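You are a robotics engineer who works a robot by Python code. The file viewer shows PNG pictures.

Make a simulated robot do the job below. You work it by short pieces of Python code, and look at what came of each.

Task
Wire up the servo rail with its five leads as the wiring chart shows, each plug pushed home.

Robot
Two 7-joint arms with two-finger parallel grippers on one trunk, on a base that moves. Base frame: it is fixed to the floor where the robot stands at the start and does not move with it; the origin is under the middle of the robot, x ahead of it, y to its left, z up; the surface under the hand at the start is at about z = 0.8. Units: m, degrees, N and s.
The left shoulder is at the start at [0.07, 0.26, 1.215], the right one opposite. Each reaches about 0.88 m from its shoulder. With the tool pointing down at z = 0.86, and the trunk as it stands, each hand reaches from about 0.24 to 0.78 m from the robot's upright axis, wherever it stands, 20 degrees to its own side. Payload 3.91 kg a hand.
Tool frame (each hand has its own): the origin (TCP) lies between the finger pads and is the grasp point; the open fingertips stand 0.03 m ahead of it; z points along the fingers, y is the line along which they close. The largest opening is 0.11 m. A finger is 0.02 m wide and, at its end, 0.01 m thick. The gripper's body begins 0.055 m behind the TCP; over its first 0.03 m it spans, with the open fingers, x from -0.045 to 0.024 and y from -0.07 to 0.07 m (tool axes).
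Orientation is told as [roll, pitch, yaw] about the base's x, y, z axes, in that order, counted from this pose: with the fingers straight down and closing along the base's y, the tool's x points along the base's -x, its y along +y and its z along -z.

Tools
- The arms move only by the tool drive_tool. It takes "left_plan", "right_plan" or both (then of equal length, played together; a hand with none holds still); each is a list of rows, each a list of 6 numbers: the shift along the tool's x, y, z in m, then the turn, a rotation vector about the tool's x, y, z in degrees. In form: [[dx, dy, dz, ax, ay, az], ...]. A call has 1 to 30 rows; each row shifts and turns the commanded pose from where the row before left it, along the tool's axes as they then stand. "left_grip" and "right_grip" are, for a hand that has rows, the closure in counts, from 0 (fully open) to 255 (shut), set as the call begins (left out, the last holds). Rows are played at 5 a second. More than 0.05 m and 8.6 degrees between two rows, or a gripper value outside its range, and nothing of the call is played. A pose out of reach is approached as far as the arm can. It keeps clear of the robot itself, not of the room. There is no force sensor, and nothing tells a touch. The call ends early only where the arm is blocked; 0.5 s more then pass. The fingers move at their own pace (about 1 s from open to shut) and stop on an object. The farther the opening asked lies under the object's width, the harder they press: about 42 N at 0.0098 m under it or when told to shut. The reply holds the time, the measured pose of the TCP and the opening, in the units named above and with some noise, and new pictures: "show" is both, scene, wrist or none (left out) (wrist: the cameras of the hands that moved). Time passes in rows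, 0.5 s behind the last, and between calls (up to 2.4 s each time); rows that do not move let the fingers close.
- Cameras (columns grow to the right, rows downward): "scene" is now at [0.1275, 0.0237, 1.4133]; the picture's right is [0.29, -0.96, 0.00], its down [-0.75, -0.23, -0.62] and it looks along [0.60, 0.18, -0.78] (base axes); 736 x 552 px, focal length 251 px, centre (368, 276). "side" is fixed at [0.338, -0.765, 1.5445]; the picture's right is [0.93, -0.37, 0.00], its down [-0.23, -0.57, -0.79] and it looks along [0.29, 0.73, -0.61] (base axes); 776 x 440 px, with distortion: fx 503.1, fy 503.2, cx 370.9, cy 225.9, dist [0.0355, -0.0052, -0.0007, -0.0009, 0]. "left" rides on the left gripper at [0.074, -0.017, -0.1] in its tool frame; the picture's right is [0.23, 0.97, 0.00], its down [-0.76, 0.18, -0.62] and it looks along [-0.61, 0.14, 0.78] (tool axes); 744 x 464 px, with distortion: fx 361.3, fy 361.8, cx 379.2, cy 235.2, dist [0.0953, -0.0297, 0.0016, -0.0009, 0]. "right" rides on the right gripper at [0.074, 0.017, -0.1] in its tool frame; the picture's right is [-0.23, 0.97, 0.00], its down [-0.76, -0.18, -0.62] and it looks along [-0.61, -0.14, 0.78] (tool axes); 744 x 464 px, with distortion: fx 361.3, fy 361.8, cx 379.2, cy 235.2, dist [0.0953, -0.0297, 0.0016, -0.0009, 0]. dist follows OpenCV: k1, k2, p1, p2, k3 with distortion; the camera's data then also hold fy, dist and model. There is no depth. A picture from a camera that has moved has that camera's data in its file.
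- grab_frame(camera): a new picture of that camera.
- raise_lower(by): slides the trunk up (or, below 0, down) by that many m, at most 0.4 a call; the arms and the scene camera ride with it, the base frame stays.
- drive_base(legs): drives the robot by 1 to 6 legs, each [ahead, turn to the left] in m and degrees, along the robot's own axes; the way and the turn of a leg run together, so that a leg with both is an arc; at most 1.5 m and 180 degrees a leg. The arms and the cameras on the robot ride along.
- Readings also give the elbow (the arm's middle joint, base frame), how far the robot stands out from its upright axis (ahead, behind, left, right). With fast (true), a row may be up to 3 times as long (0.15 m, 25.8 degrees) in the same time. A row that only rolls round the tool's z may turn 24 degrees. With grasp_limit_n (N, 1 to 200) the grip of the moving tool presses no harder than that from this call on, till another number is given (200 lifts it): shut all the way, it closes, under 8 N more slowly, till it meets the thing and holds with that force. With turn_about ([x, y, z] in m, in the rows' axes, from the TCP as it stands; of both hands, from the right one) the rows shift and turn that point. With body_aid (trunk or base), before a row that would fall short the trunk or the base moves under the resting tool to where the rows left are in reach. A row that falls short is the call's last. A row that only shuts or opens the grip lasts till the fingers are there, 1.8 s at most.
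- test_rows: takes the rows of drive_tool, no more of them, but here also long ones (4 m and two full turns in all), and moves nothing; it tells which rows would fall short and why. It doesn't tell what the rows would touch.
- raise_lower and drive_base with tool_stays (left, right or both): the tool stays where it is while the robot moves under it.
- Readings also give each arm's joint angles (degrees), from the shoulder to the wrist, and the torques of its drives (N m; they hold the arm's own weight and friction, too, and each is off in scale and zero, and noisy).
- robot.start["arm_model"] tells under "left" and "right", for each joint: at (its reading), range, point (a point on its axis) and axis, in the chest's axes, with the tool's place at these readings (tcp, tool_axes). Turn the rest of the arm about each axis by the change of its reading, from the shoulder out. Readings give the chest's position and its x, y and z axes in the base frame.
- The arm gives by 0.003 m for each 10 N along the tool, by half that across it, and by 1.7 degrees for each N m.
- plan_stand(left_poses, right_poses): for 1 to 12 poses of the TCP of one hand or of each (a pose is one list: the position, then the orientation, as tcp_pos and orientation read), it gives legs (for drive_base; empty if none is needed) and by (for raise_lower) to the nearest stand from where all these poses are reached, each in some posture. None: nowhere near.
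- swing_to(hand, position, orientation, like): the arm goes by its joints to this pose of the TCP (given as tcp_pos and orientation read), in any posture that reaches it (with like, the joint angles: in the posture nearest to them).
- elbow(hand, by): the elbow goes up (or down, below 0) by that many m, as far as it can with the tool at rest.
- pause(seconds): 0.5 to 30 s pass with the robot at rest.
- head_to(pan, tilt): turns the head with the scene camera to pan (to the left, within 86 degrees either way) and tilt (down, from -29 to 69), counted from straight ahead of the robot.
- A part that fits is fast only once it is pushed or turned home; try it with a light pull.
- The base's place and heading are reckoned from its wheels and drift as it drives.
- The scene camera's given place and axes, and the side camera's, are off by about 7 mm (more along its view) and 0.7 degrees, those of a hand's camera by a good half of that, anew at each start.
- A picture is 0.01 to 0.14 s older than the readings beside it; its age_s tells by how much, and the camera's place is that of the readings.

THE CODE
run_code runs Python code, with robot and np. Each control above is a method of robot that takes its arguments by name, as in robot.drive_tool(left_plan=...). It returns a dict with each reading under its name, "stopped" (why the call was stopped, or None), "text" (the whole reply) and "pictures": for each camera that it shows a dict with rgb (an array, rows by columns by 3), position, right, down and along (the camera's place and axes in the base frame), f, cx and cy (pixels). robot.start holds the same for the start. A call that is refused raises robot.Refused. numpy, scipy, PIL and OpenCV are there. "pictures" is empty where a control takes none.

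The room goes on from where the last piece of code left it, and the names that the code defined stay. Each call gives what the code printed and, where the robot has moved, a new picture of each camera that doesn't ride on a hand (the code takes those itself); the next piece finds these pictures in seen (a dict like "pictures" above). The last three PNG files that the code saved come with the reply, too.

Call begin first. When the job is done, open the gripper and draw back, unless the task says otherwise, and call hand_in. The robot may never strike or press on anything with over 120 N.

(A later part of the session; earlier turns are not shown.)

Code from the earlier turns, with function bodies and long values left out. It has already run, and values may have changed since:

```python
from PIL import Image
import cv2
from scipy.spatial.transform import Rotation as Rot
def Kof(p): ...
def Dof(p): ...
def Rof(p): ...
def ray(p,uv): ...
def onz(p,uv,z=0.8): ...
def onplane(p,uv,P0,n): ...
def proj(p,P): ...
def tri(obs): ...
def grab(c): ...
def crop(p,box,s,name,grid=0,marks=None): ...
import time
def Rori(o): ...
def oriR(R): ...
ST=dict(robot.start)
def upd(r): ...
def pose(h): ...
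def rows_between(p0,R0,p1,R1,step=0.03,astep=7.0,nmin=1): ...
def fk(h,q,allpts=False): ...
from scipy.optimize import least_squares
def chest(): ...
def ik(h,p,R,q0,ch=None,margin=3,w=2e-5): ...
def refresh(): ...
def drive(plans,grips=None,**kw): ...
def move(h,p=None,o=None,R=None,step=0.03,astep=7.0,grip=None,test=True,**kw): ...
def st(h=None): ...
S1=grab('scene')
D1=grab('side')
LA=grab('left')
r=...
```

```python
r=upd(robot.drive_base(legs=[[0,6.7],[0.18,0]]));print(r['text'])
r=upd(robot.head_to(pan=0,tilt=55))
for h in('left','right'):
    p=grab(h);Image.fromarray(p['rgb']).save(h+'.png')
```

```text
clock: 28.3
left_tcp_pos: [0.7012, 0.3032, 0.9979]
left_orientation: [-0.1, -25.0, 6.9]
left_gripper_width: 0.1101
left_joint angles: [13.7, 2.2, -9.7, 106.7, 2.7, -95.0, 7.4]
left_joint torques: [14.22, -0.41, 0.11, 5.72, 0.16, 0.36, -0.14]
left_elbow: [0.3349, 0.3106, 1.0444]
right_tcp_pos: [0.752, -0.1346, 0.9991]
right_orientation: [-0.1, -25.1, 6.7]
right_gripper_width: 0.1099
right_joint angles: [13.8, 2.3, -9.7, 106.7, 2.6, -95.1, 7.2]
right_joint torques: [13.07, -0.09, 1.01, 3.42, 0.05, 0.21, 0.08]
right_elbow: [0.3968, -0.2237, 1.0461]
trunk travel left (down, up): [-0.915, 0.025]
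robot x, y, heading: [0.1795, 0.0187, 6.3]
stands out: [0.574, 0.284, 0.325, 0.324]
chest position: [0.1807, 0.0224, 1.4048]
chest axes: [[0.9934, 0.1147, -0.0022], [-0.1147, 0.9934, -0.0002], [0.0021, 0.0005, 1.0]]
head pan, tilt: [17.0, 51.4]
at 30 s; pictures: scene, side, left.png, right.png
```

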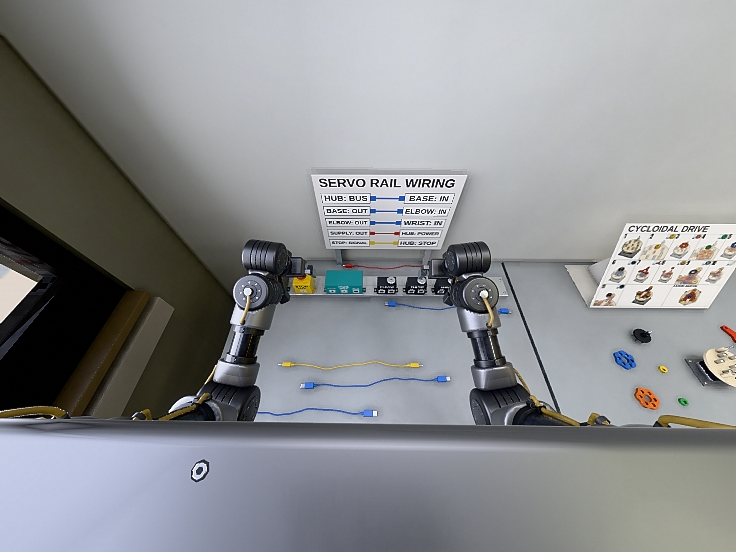

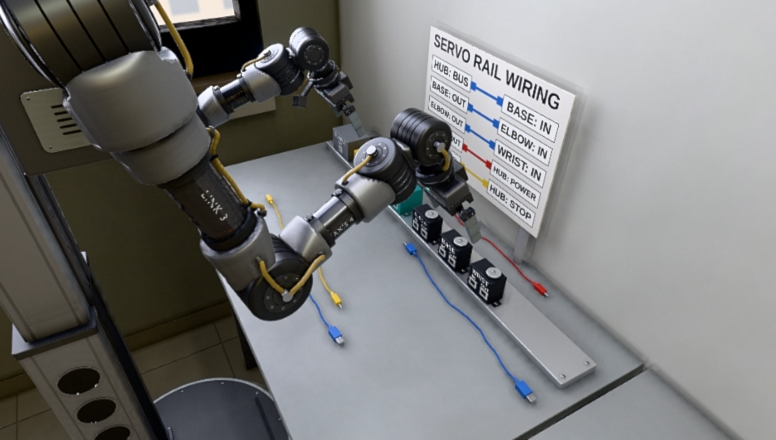

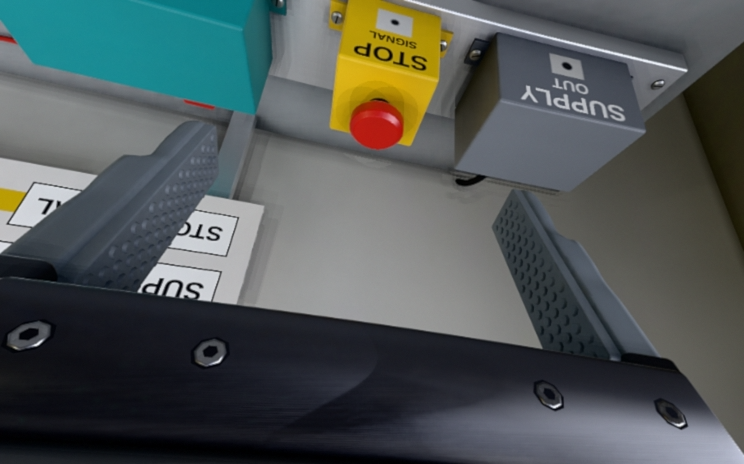

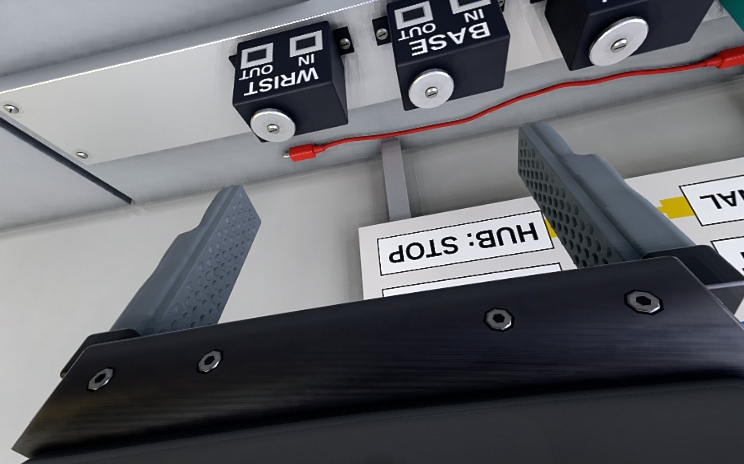

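```python
TH=6.8
def Rz(a): return Rot.from_euler('z',a,degrees=True).as_matrix()
def W(u,v,z): return Rz(TH)@np.array([u,v,z],float)
def T(P): return Rz(TH).T@np.array(P,float)
def RT(roll=0,pitch=0,yaw=0): return Rz(TH)@Rori([roll,pitch,yaw])
def snap(h,n=6):
    ps=[grab(h) for i in range(n)]
    p=dict(ps[-1])
    p['rgb']=np.mean([x['rgb'] for x in ps],0).round().astype(np.uint8)
    P=np.array([x['position'] for x in ps]);p['position']=P.mean(0);p['sd']=P.std(0)
    R=Rot.from_matrix([Rof(x) for x in ps]).mean().as_matrix()
    p['right'],p['down'],p['along']=R.T
    p['hand']=h
    return p
move('right',W(0.70,-0.14,0.90),R=RT(0,-10,0));move('left',W(0.70,0.15,0.90),R=RT(0,-10,0));refresh();st()
t=time.time()
for h in('left','right'):
    p=snap(h);print(p['sd'],p['position']);Image.fromarray(p['rgb']).save(h+'.png')
    globals()['V'+h]=p
print(time.time()-t)
for i in range(4): print(grab('right')['position'],grab('right')['along'])
```

```text
left [0.6747, 0.2324, 0.8997] [0.1, -9.9, 6.9] w 0.1101 q [14.3, -1.0, -18.2, 89.5, 4.2, -93.9, 14.3] el [0.3419, 0.2835, 1.0476]
right [0.7119, -0.0571, 0.9005] [0.0, -9.9, 6.7] w 0.1099 q [15.2, -1.6, -19.9, 88.1, 4.3, -93.7, 15.5] el [0.4, -0.1926, 1.046]
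[0. 0. 0.] [0.5885 0.2049 0.9866]
[0. 0. 0.] [ 0.6205 -0.0503  0.9864]
12.539784669876099
[ 0.6205 -0.0503  0.9864] [ 0.7436 -0.0563 -0.6663]
[ 0.6205 -0.0503  0.9864] [ 0.7436 -0.0563 -0.6663]
[ 0.6205 -0.0503  0.9864] [ 0.7436 -0.0563 -0.6663]
[ 0.6205 -0.0503  0.9864] [ 0.7436 -0.0563 -0.6663]
at 33 s; pictures: scene, side, left.png, right.png
```

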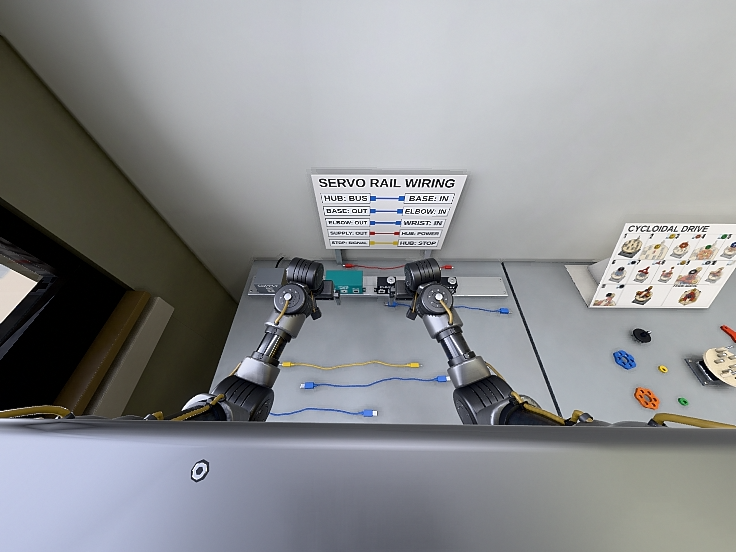

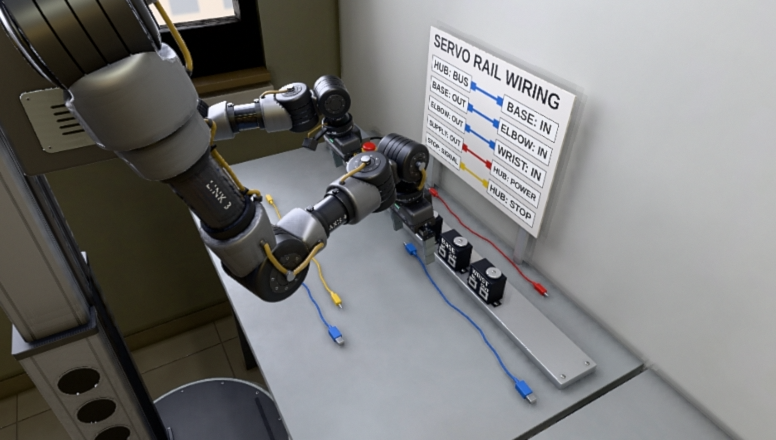

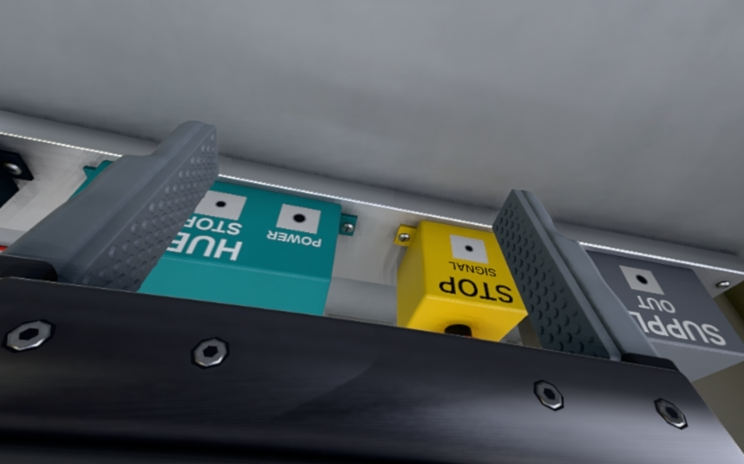

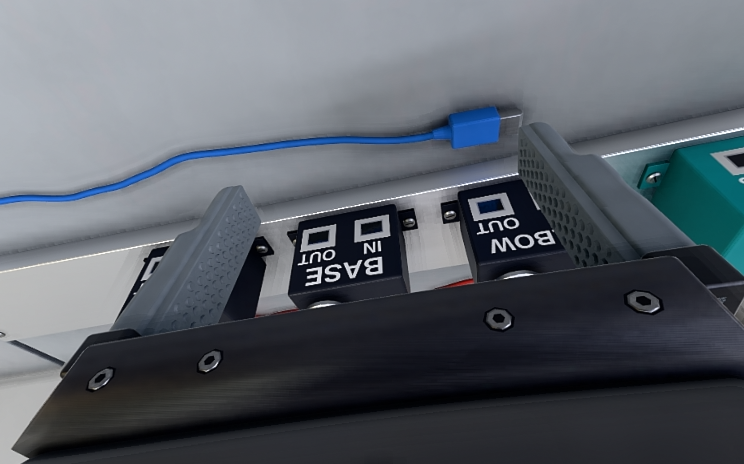

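```python
def avgpose(n=5):
    acc={h:([],[]) for h in('left','right')}
    for i in range(n):
        refresh()
        for h in acc:
            p,R=pose(h);acc[h][0].append(p);acc[h][1].append(R)
    return {h:(np.mean(a[0],0),Rot.from_matrix(a[1]).mean().as_matrix(),np.std(a[0],0),np.std([oriR(x) for x in a[1]],0)) for h,a in acc.items()}
t=time.time();A=avgpose(10);print(time.time()-t)
for h in A: print(h,A[h][0],A[h][2],A[h][3])
MN={}
for h in('left','right'):
    p=grab(h);P,R=pose(h)
    MN[h]=(R.T@(p['position']-P),Rot.from_matrix(R.T@Rof(p)).as_matrix());print(MN[h])
MC=dict(MN)
def setcam(p,M=None):
    t,Rm=(M or MC[p['hand']]);P,R=p['tool']
    p['position']=P+R@t;p['right'],p['down'],p['along']=(R@Rm).T
    return p
def snap(hs,n=4):
    A=avgpose(n);out=[]
    for h in ([hs] if isinstance(hs,str) else hs):
        p=dict(grab(h));p['hand']=h;p['tool']=A[h][:2];p['w']=ST[h+'_gripper_width'];out.append(setcam(p))
    return out[0] if isinstance(hs,str) else out
def rect(p,O,ex,ey,xr,yr,res=0.0001,name=None,grid=0.005,marks=None):
    # orthographic picture of the plane O + a ex + b ey ; a to the right, b downward
    a=np.arange(xr[0],xr[1],res if xr[1]>xr[0] else -res);b=np.arange(yr[0],yr[1],res if yr[1]>yr[0] else -res)
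    Aa,Bb=np.meshgrid(a,b);P=np.array(O)+Aa[...,None]*np.array(ex)+Bb[...,None]*np.array(ey)
    c=(P-p['position'])@Rof(p);x=c[...,0]/c[...,2];y=c[...,1]/c[...,2];r2=x*x+y*y
    k1,k2,p1,p2,k3=Dof(p);f=1+k1*r2+k2*r2*r2
    xd=x*f+2*p1*x*y+p2*(r2+2*x*x);yd=y*f+p1*(r2+2*y*y)+2*p2*x*y
    K=Kof(p);mx=(K[0,0]*xd+K[0,2]).astype(np.float32);my=(K[1,1]*yd+K[1,2]).astype(np.float32)
    bad=(c[...,2]<=0)|(r2>2.2);mx[bad]=-10
    im=cv2.remap(p['rgb'],mx,my,cv2.INTER_CUBIC)
    if grid:
        im=im.copy()
        for g in np.arange(np.ceil(min(xr)/grid),np.floor(max(xr)/grid)+1):
            X=int(round(abs(g*grid-xr[0])/res));cv2.line(im,(X,0),(X,8),(255,0,255),1);cv2.putText(im,'%g'%round(g*grid*1000,1),(X-14,20),0,0.38,(255,0,255),1)
        for g in np.arange(np.ceil(min(yr)/grid),np.floor(max(yr)/grid)+1):
            Y=int(round(abs(g*grid-yr[0])/res));cv2.line(im,(0,Y),(8,Y),(255,0,255),1);cv2.putText(im,'%g'%round(g*grid*1000,1),(10,Y+4),0,0.38,(255,0,255),1)
    if marks is not None:
        for m in marks: cv2.drawMarker(im,(int(round(abs(m[0]-xr[0])/res)),int(round(abs(m[1]-yr[0])/res))),(0,255,0),cv2.MARKER_CROSS,11,1)
    if name: Image.fromarray(im).save(name+'.png')
    return im
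def face(p,u,vr,zr=(0.875,0.80),res=0.0002,name=None,grid=0.01,marks=None):
    return rect(p,W(u,0,0),W(0,1,0),np.array([0,0,1.]),vr,zr,res,name,grid,marks)
def top(p,z,vr,ur,res=0.0002,name=None,grid=0.01,marks=None):
    return rect(p,np.array([0,0,z]),W(0,1,0),W(1,0,0),vr,ur,res,name,grid,marks)
def move2(tl,tr,step=0.03,astep=7.0,grips=None,**kw):
    tg={h:t for h,t in (('left',tl),('right',tr)) if t is not None}
    n=max(len(rows_between(*pose(h),np.array(t[0]),t[1],step,astep)) for h,t in tg.items())
    pl={h:rows_between(*pose(h),np.array(t[0]),t[1],step,astep,nmin=n) for h,t in tg.items()}
    for i in range(0,n,30):
        r=drive({h:v[i:i+30] for h,v in pl.items()},grips,**kw)
        if r.get('stopped'):break
    return r
move2((W(0.70,0.27,0.88),RT(0,-25,0)),(W(0.70,-0.13,0.88),RT(0,-25,0)));st()
a,b=snap(['left','right'])
CV={'left':[a],'right':[b]}
face(a,0.785,(0.45,0.08),name='a',res=0.00025);face(b,0.785,(0.05,-0.3),name='b',res=0.00025)
Image.fromarray(np.vstack([a['rgb'],b['rgb']])).save('c.png')
```

```text
2.8395159244537354
left [0.6747 0.2325 0.8998] [0. 0. 0.] [0. 0. 0.]
right [ 0.7119 -0.0571  0.9005] [0. 0. 0.] [0. 0. 0.]
(array([ 0.0726, -0.0169, -0.1008]), array([[ 0.2262, -0.7615, -0.6075],
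       [ 0.9741,  0.1759,  0.1421],
       [-0.0013, -0.6239,  0.7815]]))
(array([ 0.0739,  0.0174, -0.1001]), array([[-0.2259, -0.7623, -0.6065],
       [ 0.9741, -0.1752, -0.1427],
       [ 0.0025, -0.6231,  0.7822]]))
left [0.6636, 0.3519, 0.8794] [-0.4, -24.9, 6.8] w 0.1101 q [4.5, -0.2, 3.6, 95.3, -5.1, -75.0, 1.6] el [0.2767, 0.2931, 1.03]
right [0.7112, -0.0467, 0.8789] [0.3, -24.9, 6.7] w 0.1099 q [11.5, 5.7, -32.9, 90.6, 10.1, -75.9, 23.4] el [0.3816, -0.2372, 1.0393]
at 42 s; pictures: scene, side, a.png, b.png, c.png
```

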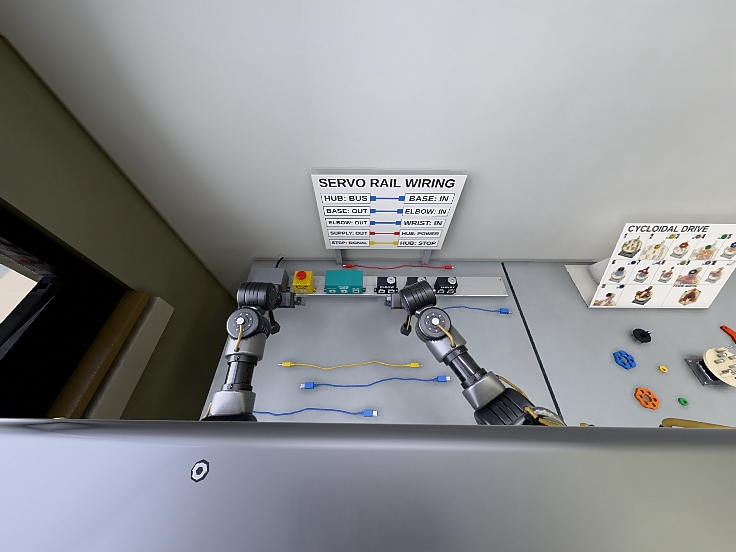

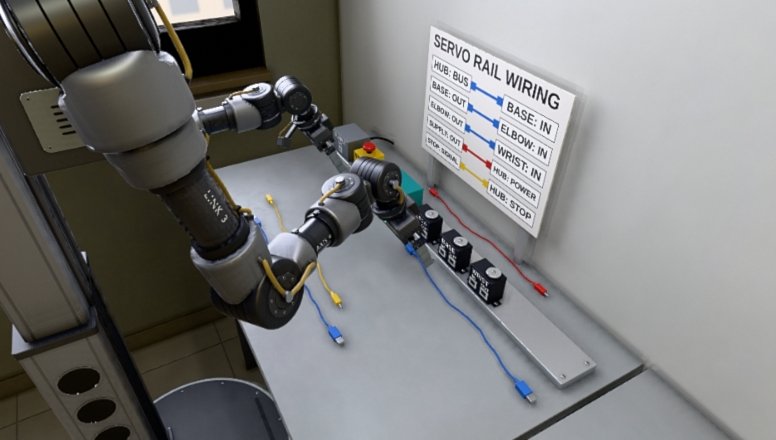

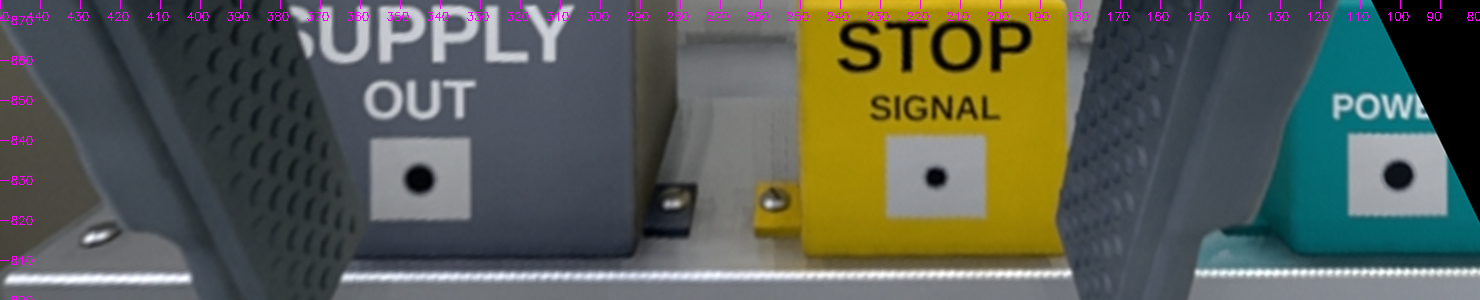

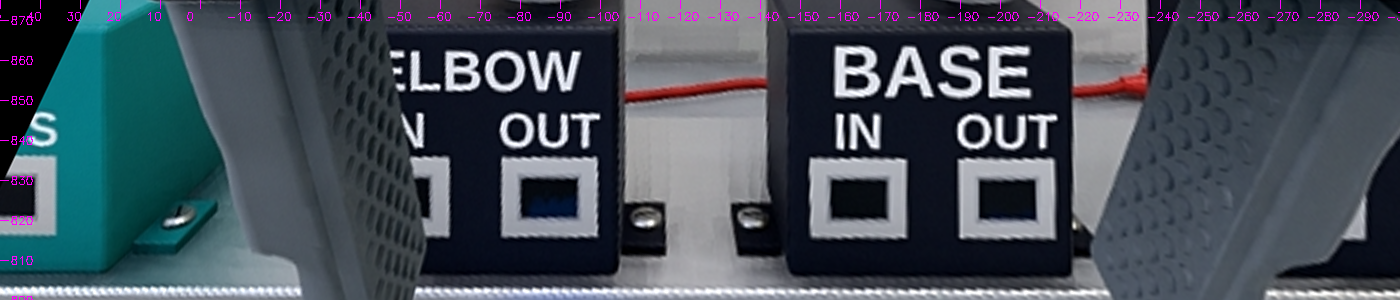

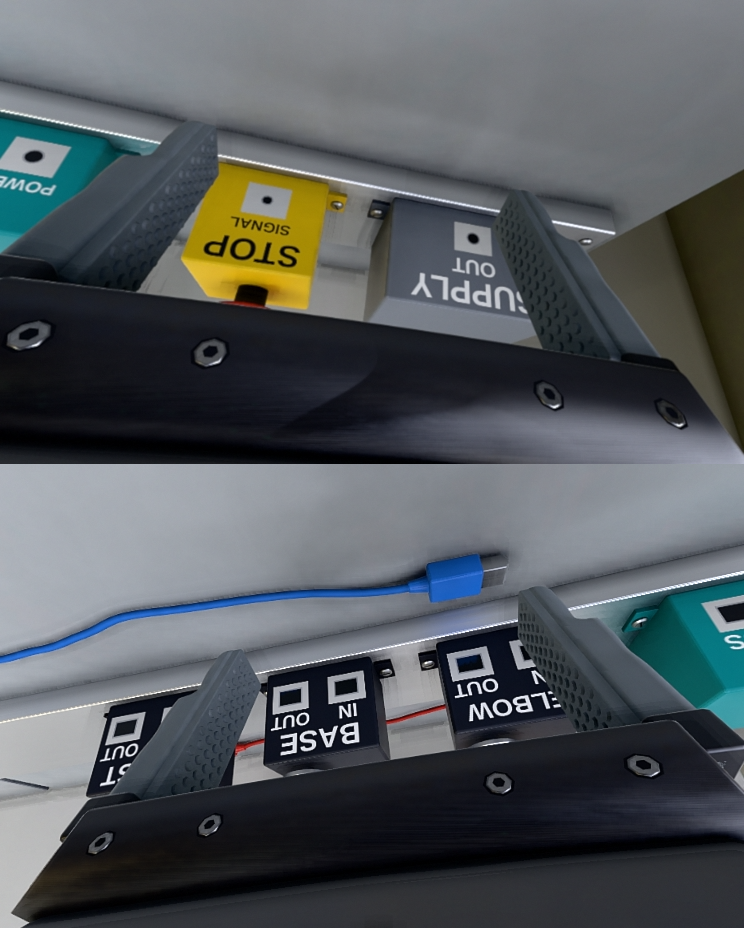

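```python
def snap(hs):
    refresh();out=[]
    for h in ([hs] if isinstance(hs,str) else hs):
        p=dict(grab(h));p['hand']=h;p['tool']=pose(h);p['raw']=(np.array(p['position']),Rof(p));p['w']=ST[h+'_gripper_width'];p['q']=list(ST[h+'_joint angles']);p['chest']=chest();out.append(p)
    return out[0] if isinstance(hs,str) else out
r=robot.test_rows(left_plan=rows_between(*pose('left'),W(0.68,0.2,0.9),RT(0,-20,30)));print(r)
CV={'left':[],'right':[]}
vs=[(0.70,0.0,0.88,0,-25,0),(0.70,0.04,0.89,0,-15,-30),(0.70,-0.04,0.89,0,-15,30),(0.66,0,0.87,0,-40,0),(0.70,0.03,0.90,18,-20,0),(0.70,-0.03,0.90,-18,-20,0),
    (0.72,0,0.92,0,0,0),(0.66,0,0.93,0,-15,0),(0.72,0.0,0.87,0,-10,0),(0.66,0.08,0.90,0,-30,-25),(0.66,-0.08,0.90,0,-30,25),(0.62,0,0.92,0,-30,0)]
for (u,dv,z,ro,pi,ya) in vs:
    tl=(W(u,0.2+dv,z),RT(ro,pi,ya));tr=(W(u,-0.15+dv,z),RT(ro,pi,ya))
    r=move2(tl,tr)
    a,b=snap(['left','right']);CV['left'].append(a);CV['right'].append(b)
    for p,t in((a,tl),(b,tr)):
        P,R=p['tool'];print(p['hand'][0],((P-t[0])*1000).round(1),(R.T@(p['raw'][0]-P)*1000).round(1),np.degrees(Rot.from_matrix(MN[p['hand']][1].T@R.T@Rot.from_matrix(p['raw'][1]).as_matrix()).as_rotvec()).round(2),end=' | ')
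    print()
    if r.get('stopped'):break
for h in CV:
    ims=[cv2.resize(p['rgb'],None,fx=.5,fy=.5,interpolation=cv2.INTER_AREA) for p in CV[h]]
    while len(ims)%4: ims.append(ims[0]*0)
    Image.fromarray(np.vstack([np.hstack(ims[i:i+4]) for i in range(0,len(ims),4)])).save(h+'.png')
st()
```

```text
{'stopped': None, 'text': 'every row is in reach', 'every row is in reach': '', 'pictures': {}}
l [ 3.7 -1.8  0.9] [  74.7  -17.3 -100. ] [-0.05 -0.06 -0.12] | r [-1.3  1.2 -0.9] [  75.    17.3 -100.9] [0.05 0.12 0.14] | 
l [-2.3 -1.   0.3] [ 73.  -17.2 -99.1] [ 0.23 -0.15 -0.09] | r [-1.8 -0.6  0.9] [  75.1   16.  -100.1] [-0.01  0.09  0.1 ] | 
l [-0.2  0.4 -1.3] [ 75.3 -16.6 -99.1] [-0.04 -0.1  -0.06] | r [ 2.1  0.1 -0.4] [  73.2   17.7 -100.6] [-0.02 -0.04  0.21] | 
l [-2.3 -0.8  0.1] [ 72.5 -16.8 -99.5] [ 0.1  -0.04 -0.06] | r [-0.   0.5  2.2] [  75.    15.4 -101.8] [0.01 0.16 0.05] | 
l [ 4.1  2.1 -2.4] [  76.3  -17.9 -101. ] [-0.25 -0.05 -0.1 ] | r [-1.9 -0.6 -0.3] [ 74.1  16.1 -99.5] [-0.04  0.27  0.13] | 
l [-0.6 -0.1  2.6] [ 73.8 -16.4 -99.5] [ 0.05 -0.06 -0.06] | r [1.8 2.  0. ] [  75.6   17.3 -100.4] [0.06 0.07 0.11] | 
l [-1.4 -1.1 -1.2] [ 74.2 -18.1 -99.6] [ 0.09  0.07 -0.12] | r [-0.1 -0.  -2.5] [ 73.8  17.3 -98.7] [0.1  0.02 0.25] | 
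l [ 0.8 -1.7  0.3] [ 74.2 -16.6 -99.5] [ 0.05 -0.09 -0.18] | r [1.6 0.3 0.1] [  74.2   18.1 -100.8] [-0.03 -0.02  0.08] | 
l [-0.4  1.4  1. ] [ 72.5 -18.4 -99.6] [ 0.03  0.09 -0.07] | r [-2.3 -2.6 -1.6] [ 72.9  16.5 -99.1] [-0.09  0.01  0.32] | 
l [-1.4  0.9  0.7] [ 73.  -18.4 -99.2] [-0.03  0.13 -0.12] | r [-2.4  2.6  3.1] [ 72.8  16.  -99.4] [ 0.01 -0.12  0.18] | 
l [ 2.  -1.   0.9] [ 75.3 -15.6 -99.7] [ 0.06 -0.03  0.01] | r [ 2.6 -3.1  0.8] [ 73.9  18.6 -99.5] [0.05 0.05 0.18] | 
l [-2.2  0.7 -2.7] [ 73.4 -16.8 -98.9] [ 0.02  0.06 -0.04] | r [ 0.8  2.9 -1.9] [ 73.9  18.1 -99.8] [-0.12  0.13  0.21] | 
left [0.5898, 0.2727, 0.9173] [0.2, -30.1, 6.8] w 0.1101 q [29.9, 36.4, -63.2, 112.9, -56.8, -71.8, 123.4] el [0.363, 0.5087, 1.1335]
right [0.6342, -0.0726, 0.9181] [0.2, -29.8, 6.8] w 0.1099 q [12.7, 24.2, -47.1, 111.5, -21.6, -81.5, 72.8] el [0.3922, -0.3521, 1.0641]
at 74 s; pictures: scene, side, left.png, right.png
```

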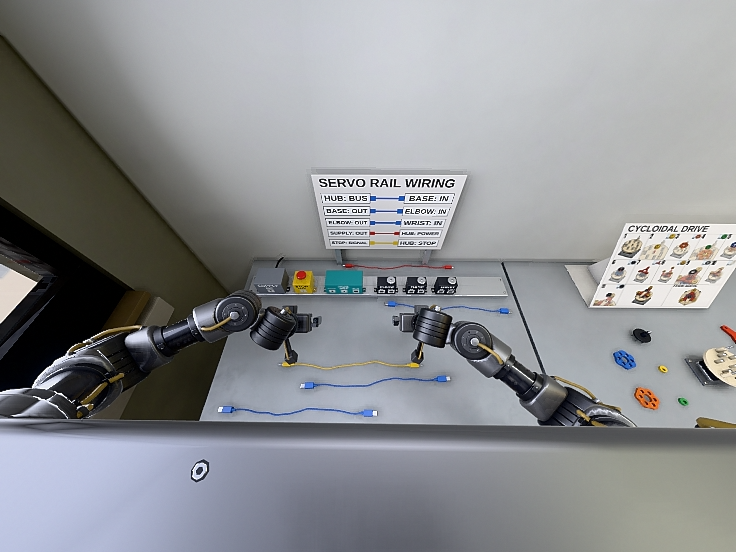

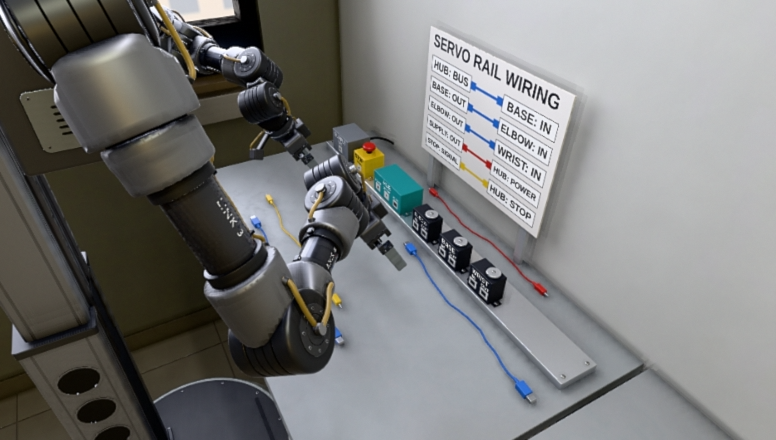

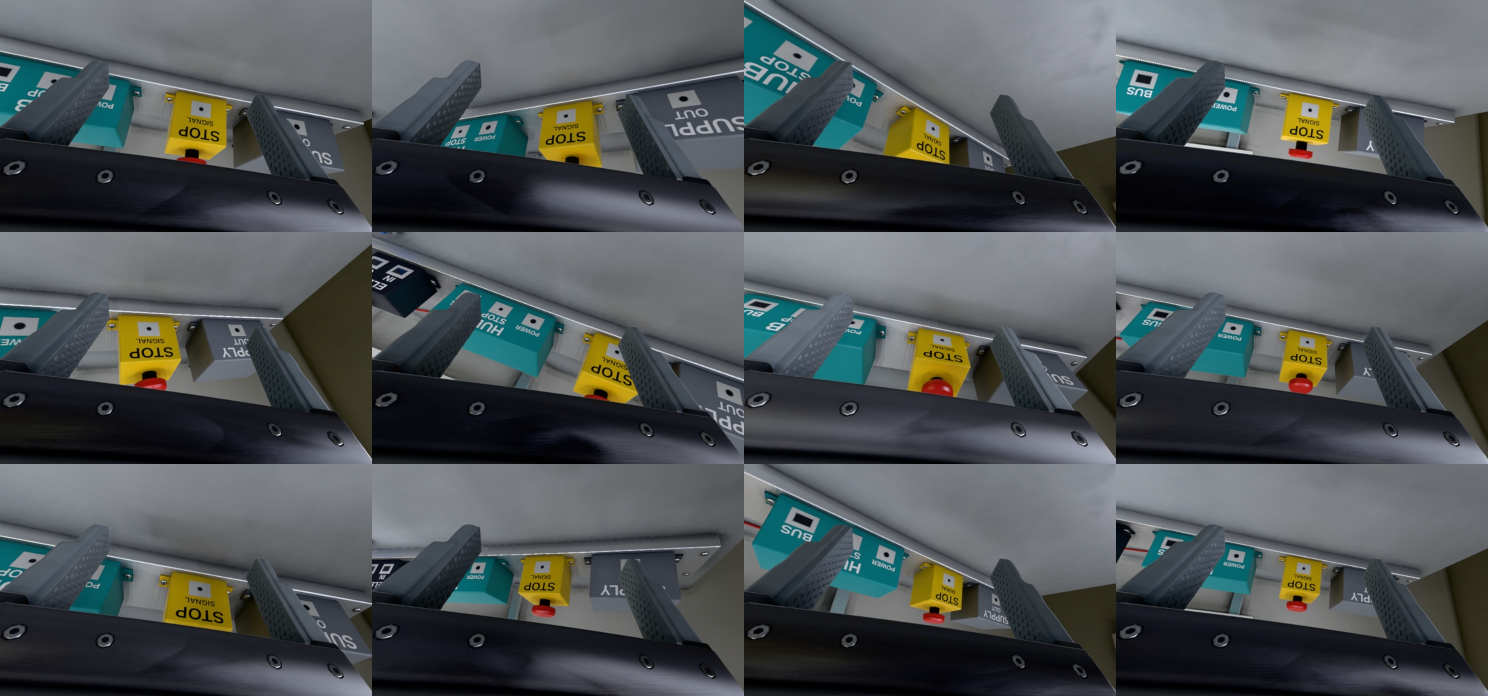

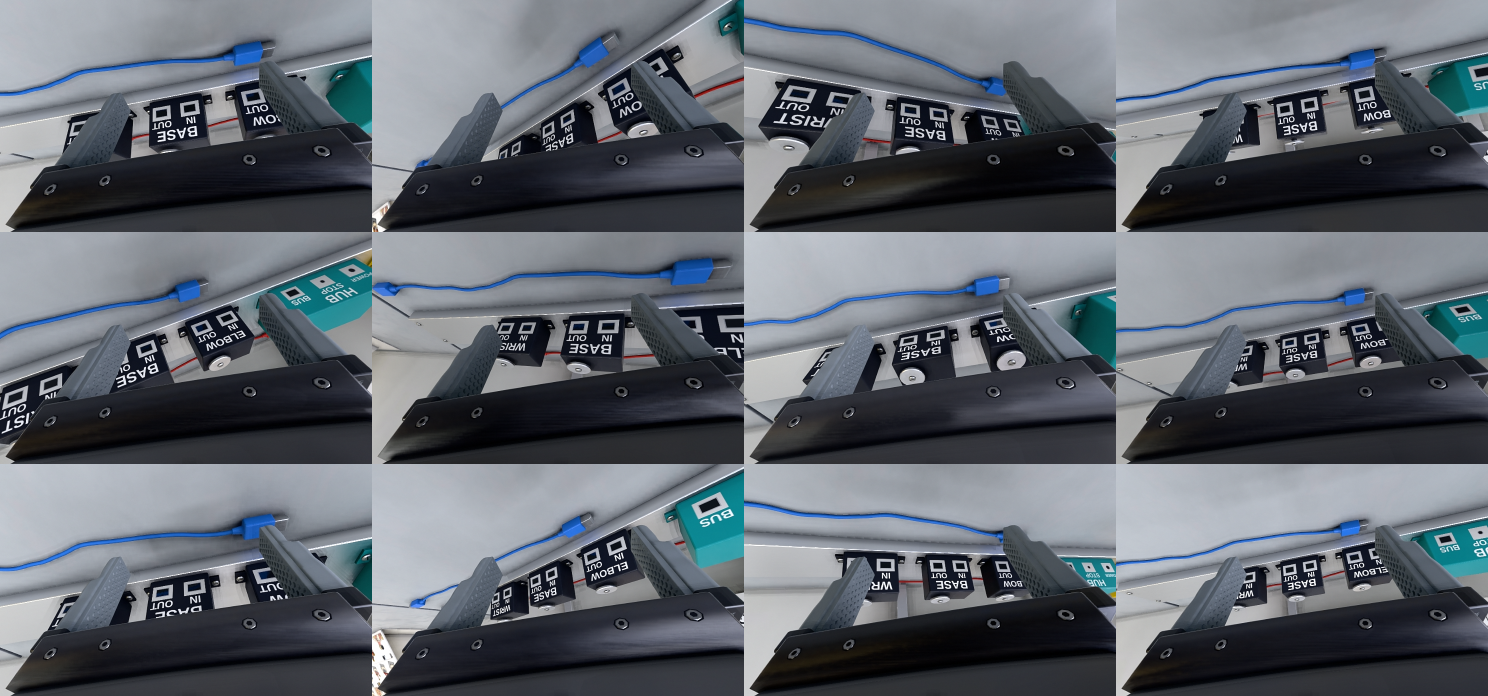

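```python
for h in CV:
    ims=[face(CV[h][i],0.775,(0.42,-0.08) if h=='left' else (0.15,-0.35),res=0.00035,grid=0.02) for i in (0,3,5,9,10)]
    Image.fromarray(np.vstack(ims)).save(h+'.png')
```

```text
at 74 s; pictures: left.png, right.png
```

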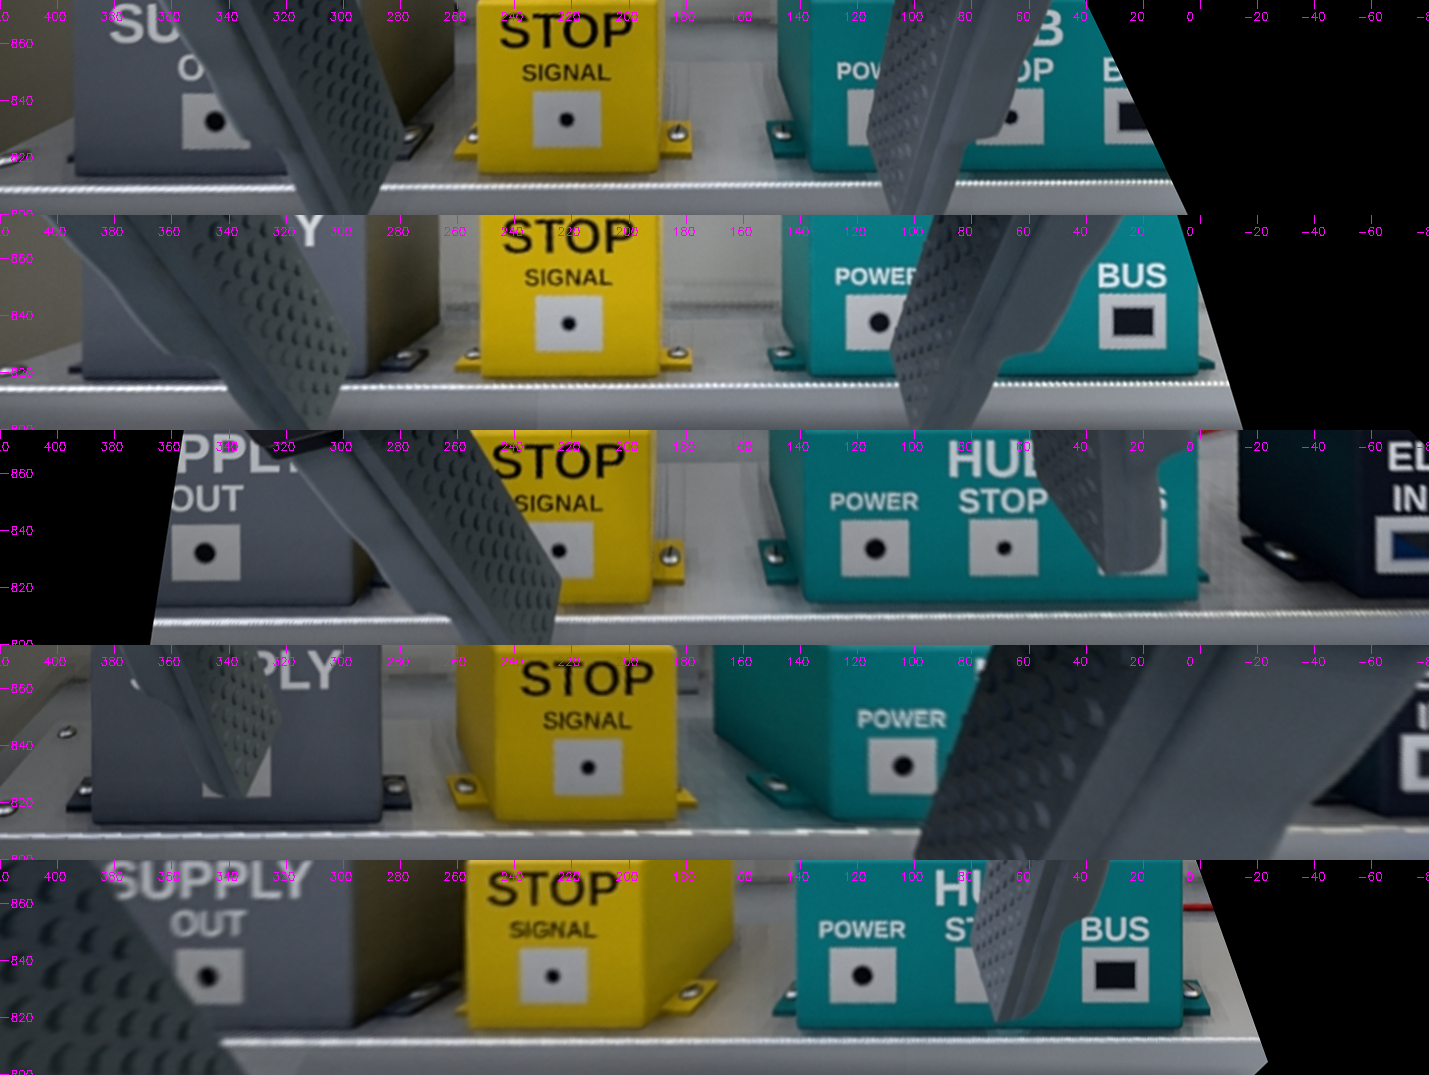

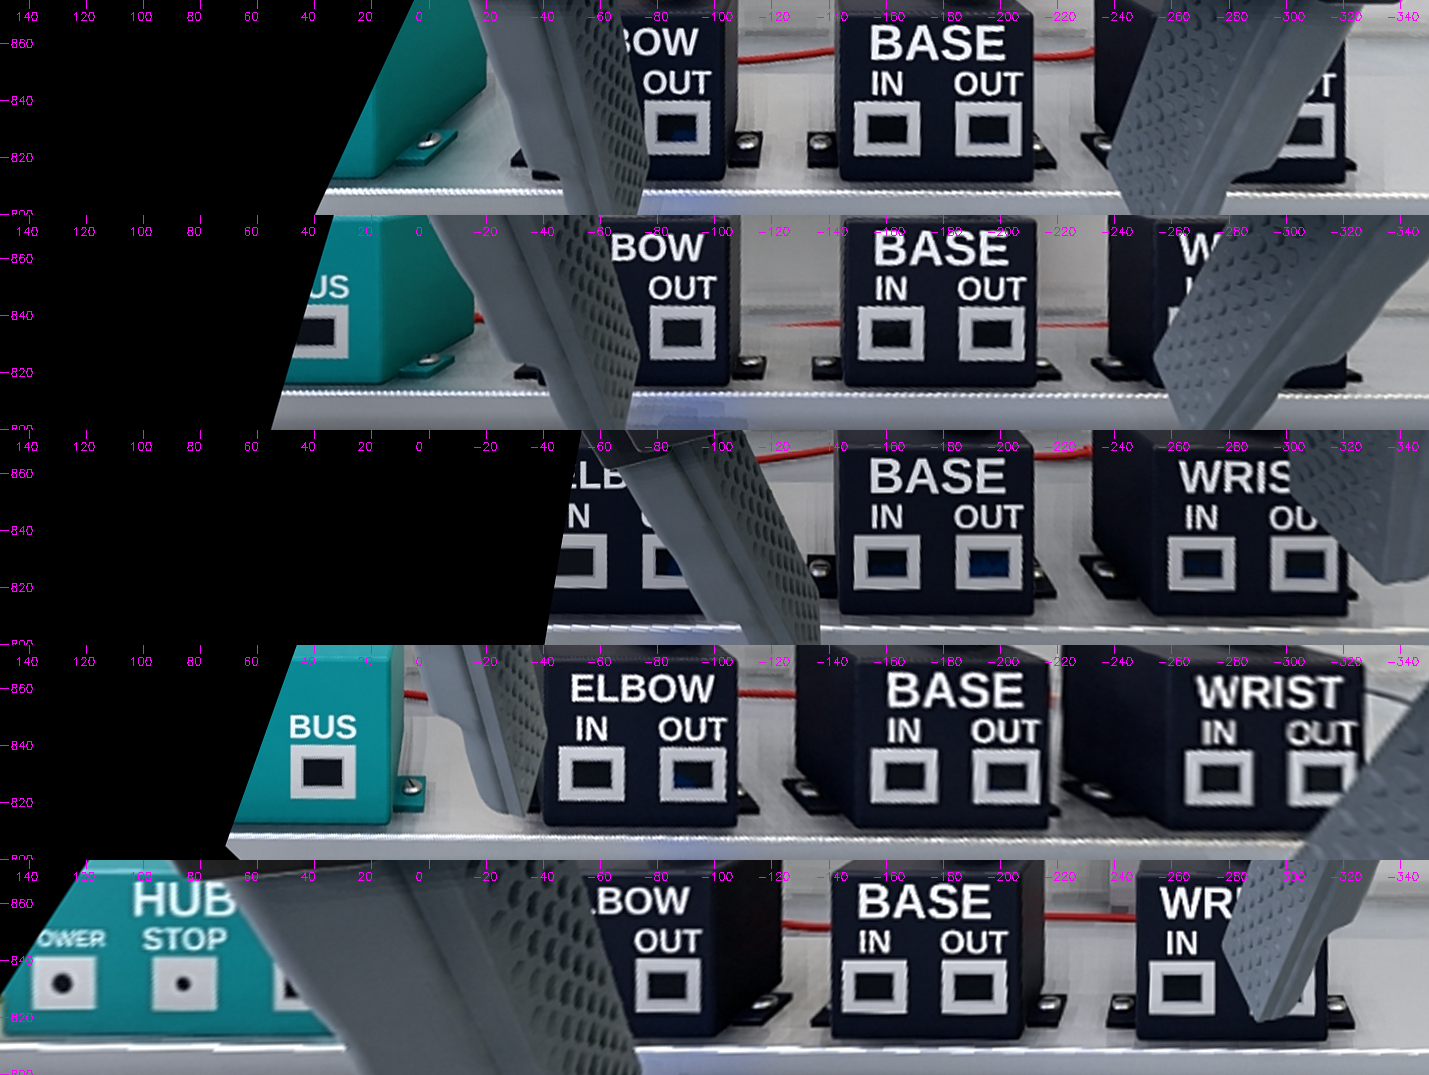

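```python
from scipy import ndimage as ndi
SK={'SUP':[0.78,0.344,0.832],'SIG':[0.78,0.221,0.832],'POW':[0.78,0.115,0.832],'HST':[0.78,0.072,0.832],'BUS':[0.78,0.028,0.831],
    'EIN':[0.78,-0.052,0.83],'EOUT':[0.78,-0.088,0.83],'BIN':[0.78,-0.162,0.829],'BOUT':[0.78,-0.198,0.829],'WIN':[0.78,-0.27,0.828],'WOUT':[0.78,-0.306,0.828]}
FM={}
def mkmask(polys):
    m=np.zeros((464,744),np.uint8)
    for pl in polys: cv2.fillPoly(m,[np.array(pl,np.int32)],1)
    return cv2.dilate(m,np.ones((5,5),np.uint8))
FM['left']=mkmask([[(0,255),(120,155),(152,153),(185,120),(217,123),(219,178),(137,292),(0,280)],[(492,225),(511,189),(531,190),(556,232),(578,240),(662,358),(545,352)],[(0,276),(680,368),(744,450),(744,464),(0,464)]])
FM['right']=mkmask([[(518,126),(545,121),(573,153),(600,154),(694,246),(744,280),(744,300),(578,272),(518,174)],[(222,186),(243,185),(262,221),(218,325),(110,335),(177,234),(198,227)],[(0,464),(62,370),(85,340),(675,254),(744,290),(744,464)]])
def plate(p,c,sr=0.016,res=0.0002,mask=True,dbg=None):
    u,v,z=c;hv=0.012+sr+0.004;hz=0.010+0.010
    im=face(p,u,(v+hv,v-hv),(z+hz,z-hz),res,grid=0).astype(float)
    ch=[im[...,0],im[...,2]];g=np.minimum(im[...,0],im[...,2])
    # template: frame of 24 x 19.6
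    w,hh=int(0.0235/res),int(0.0195/res);b=int(0.002/res)
    t=np.zeros((hh+2*b,w+2*b),np.float32);t[b:-b,b:-b]=1
    mk=np.ones_like(t);mk[b+int(.003/res):-b-int(.003/res),b+int(.003/res):-b-int(.003/res)]=0
    k=np.where(mk>0,t-t[mk>0].mean(),0).astype(np.float32)
    sc=cv2.matchTemplate(g.astype(np.float32),k,cv2.TM_CCORR)/np.abs(k).sum()*2
    y,x=np.unravel_index(sc.argmax(),sc.shape);cx=x+t.shape[1]/2-.5;cy=y+t.shape[0]/2-.5
    if sc.max()<20: return None
    gs=ndi.gaussian_filter(g,1.5);gy,gx=np.gradient(gs)
    def edge(G,pos,span,sign,vert):
        pts=[];r=int(0.0018/res)
        for s in range(int(span[0]),int(span[1]),3):
            i0=int(round(pos))-r
            if i0<0 or s<0: continue
            try: pr=sign*(G[s,i0:i0+2*r+1] if vert else G[i0:i0+2*r+1,s])
            except IndexError: continue
            if len(pr)<2*r+1 or pr.max()<1: continue
            wv=np.clip(pr-0.4*pr.max(),0,None);pts.append((s,i0+(wv*np.arange(len(pr))).sum()/wv.sum()))
        if len(pts)<10: return None
        pts=np.array(pts);co=np.polyfit(pts[:,0],pts[:,1],1);rs=np.std(pts[:,1]-np.polyval(co,pts[:,0]))
        return co,rs
    m=int(0.002/res)
    E=[edge(gx,cx-w/2,(cy-hh/2+m,cy+hh/2-m),1,True),edge(gx,cx+w/2,(cy-hh/2+m,cy+hh/2-m),-1,True),edge(gy,cy-hh/2,(cx-w/2+m,cx+w/2-m),1,False),edge(gy,cy+hh/2,(cx-w/2+m,cx+w/2-m),-1,False)]
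    if any(e is None for e in E) or max(e[1] for e in E)*res>0.0003: return None
    out=[]
    for i,j in((0,2),(1,2),(1,3),(0,3)):
        a1,b1=E[i][0];a2,b2=E[j][0];X=(a1*b2+b1)/(1-a1*a2);Y=a2*X+b2
        out.append(W(u,v+hv-X*res,z+hz-Y*res))
    uv=proj(p,out)
    if (uv[:,0]<4).any() or (uv[:,0]>739).any() or (uv[:,1]<4).any() or (uv[:,1]>459).any(): return None
    if mask:
        mm=np.zeros((464,744),np.uint8);cv2.fillPoly(mm,[uv.round().astype(np.int32)],1)
        if (mm&FM[p['hand']]).any(): return None
    return uv
def corr(p,x):
    q=dict(p);P,R=p['raw'];R=Rot.from_matrix(R).as_matrix()
    q['position']=P+R@x[:3];q['right'],q['down'],q['along']=(R@Rot.from_rotvec(x[3:6]).as_matrix()).T;return q
def corners(c,w,h,yaw=0):
    e=W(*(Rz(yaw)@[0,1,0]));C=W(*c);zz=np.array([0,0,1.])
    return np.array([C+e*w/2+zz*h/2,C-e*w/2+zz*h/2,C-e*w/2-zz*h/2,C+e*w/2-zz*h/2])
HC={'left':np.zeros(6),'right':np.zeros(6)}
def detect_all(sr):
    OB=[]
    for h in CV:
        for i,p in enumerate(CV[h]):
            q=corr(p,HC[h])
            for k,c in SK.items():
                d=(W(*c)-q['position'])@Rof(q)
                if d[2]<0.03 or abs(d[0]/d[2])>1.1: continue
                uv=plate(q,c,sr)
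                if uv is not None: OB.append((h,i,k,uv))
    return OB
def BA(OB,pv=None):
    ks=sorted({o[2] for o in OB});vw=sorted({(o[0],o[1]) for o in OB})
    x0=np.r_[HC['left'],HC['right'],0.0235,0.0195,0,np.concatenate([SK[k] for k in ks]),np.zeros(6*len(vw) if pv else 0)]
    n0=15+3*len(ks)
    def f(x):
        r=[];cam={}
        for j,(h,i) in enumerate(vw):
            c=(x[:6] if h=='left' else x[6:12]).copy()
            if pv: c=c+x[n0+6*j:n0+6*j+6]
            cam[h,i]=corr(CV[h][i],c)
        for h,i,k,uv in OB:
            j=ks.index(k);r.append((proj(cam[h,i],corners(x[15+3*j:18+3*j],x[12],x[13],x[14]))-uv).ravel())
        if pv: r.append((x[n0:].reshape(-1,6)/np.array([pv[0]]*3+[pv[1]]*3)*0.3).ravel())
        return np.concatenate(r)
    s=least_squares(f,x0,loss='soft_l1',f_scale=0.7,x_scale='jac',max_nfev=40)
    x=s.x;HC['left']=x[:6];HC['right']=x[6:12]
    for j,k in enumerate(ks): SK[k]=x[15+3*j:18+3*j].tolist()
    r=s.fun[:8*len(OB)].reshape(-1,8)
    print('rms',np.sqrt((r**2).mean()),'med',np.median(np.abs(r)),'n',len(OB),'plate',x[12:15])
    for h in HC: print(h,HC[h][:3]*1000,np.degrees(HC[h][3:]))
    return x,r,vw,n0
OB=detect_all(0.014);x,r,vw,n0=BA(OB)
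OB=detect_all(0.005);x,r,vw,n0=BA(OB)
for k in SK: print(k,np.array(SK[k])*1000,sum(o[2]==k for o in OB))
for o,e in zip(OB,r): print(o[0][0],o[1],o[2],e.reshape(4,2).mean(0).round(1),end='; ')
```

```text
rms 2.036782115909485 med 0.6024585007254046 n 61 plate [ 0.0223  0.0184 -0.7185]
left [ 7.4044 -0.7776  6.2064] [ 0.2377 -0.9267  0.4196]
right [ 2.6722 -1.6148  0.1226] [0.0975 0.0819 0.1524]
rms 2.1295336480387954 med 0.4987263979959522 n 68 plate [ 0.0221  0.0182 -0.6413]
left [ 5.3235 -0.6356  7.9846] [-0.2336 -0.3599  0.586 ]
right [ 2.371  -0.5377 -0.552 ] [-0.0113  0.2576  0.2935]
SUP [768.6905 337.5004 838.2185] 3
SIG [766.9381 223.6276 838.5954] 11
POW [767.0157 121.8652 837.8706] 5
HST [767.2495  80.3798 837.3147] 4
BUS [766.346   38.4911 837.6413] 6
EIN [766.7464 -51.6318 836.7717] 4
EOUT [768.3296 -84.8097 835.2125] 8
BIN [ 766.7883 -155.6157  835.3626] 12
BOUT [ 766.7592 -189.4853  835.0074] 11
WIN [ 766.856  -260.2119  833.7686] 3
WOUT [ 766.4444 -295.1197  834.6967] 1
l 0 SIG [-0.1  0.7]; l 1 SUP [0.2 0.8]; l 1 SIG [-0.5  0. ]; l 1 POW [ 0.9 -0.4]; l 2 SUP [ 0.6 -0.4]; l 2 SIG [ 1.  -0.1]; l 2 HST [-0.2  0.4]; l 3 SIG [ 0.2 -1. ]; l 3 BUS [ 0.2 -0.6]; l 4 SUP [-0.6 -0.5]; l 4 SIG [ 0.1 -0.4]; l 5 POW [-0.5 -1.5]; l 5 HST [ 0.3 -1.3]; l 5 EIN [ 1.8 -0.9]; l 6 SIG [-0.5  0.7]; l 7 SIG [0.5 0. ]; l 8 SIG [-0.4 -1.8]; l 9 SIG [0.5 1.5]; l 9 EOUT [-22.7   0.5]; l 10 SIG [-0. -0.]; l 10 POW [-0.5  0.6]; l 10 BUS [-0.6  1.6]; l 11 SIG [0.  0.7]; l 11 POW [0.2 0.8]; r 0 BIN [0.1 0.5]; r 0 BOUT [0.1 0.4]; r 1 BIN [ 1.4 -0.2]; r 1 BOUT [ 1.5 -0.3]; r 2 EIN [0.9 0.4]; r 2 EOUT [-0.   0.3]; r 2 BIN [ 1.2 -0.2]; r 2 BOUT [ 1.5 -0.3]; r 2 WOUT [-0.  0.]; r 3 EOUT [ 2.  -2.2]; r 3 BIN [ 2.1 -1.7]; r 3 BOUT [ 2.1 -1.8]; r 4 POW [ 0.  -0.2]; r 4 HST [-0.5 -0. ]; r 4 BUS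 [ 0.4 -0.4]; r 4 EIN [-0.2  0.3]; r 4 EOUT [0.1 0.1]; r 4 BIN [ 0.2 -0.5]; r 5 BIN [-0.4  1.1]; r 5 BOUT [-0.3  0.7]; r 5 WIN [-0.2  0.2]; r 6 BIN [-0.8  1.8]; r 6 BOUT [-0.6  1.9]; r 7 BUS [ 0.  -0.1]; r 7 EOUT [-0.4  0.6]; r 7 BIN [-0.6  0.2]; r 7 BOUT [-0.5  0.2]; r 8 BIN [-0.6 -2.4]; r 8 BOUT [-0.8 -2.3]; r 9 BUS [0.2 0.2]; r 9 EIN [-0.5  0.9]; r 9 EOUT [ 1.1 -0.3]; r 9 BIN [-0.2  0.2]; r 9 BOUT [-0.1  0.1]; r 9 WIN [ 0.  -0.4]; r 10 HST [0.6 0.6]; r 10 EOUT [-0.5  0.5]; r 10 BIN [0.4 0.8]; r 10 BOUT [0.4 0.7]; r 10 WIN [ 0.1 -0. ]; r 11 BUS [-1.2 -1. ]; r 11 EOUT [-1.1 -1. ]; r 11 BIN [-1.2 -0.8]; r 11 BOUT [-1.2 -0.8];
at 74 s; pictures: none, as the robot has not moved
```

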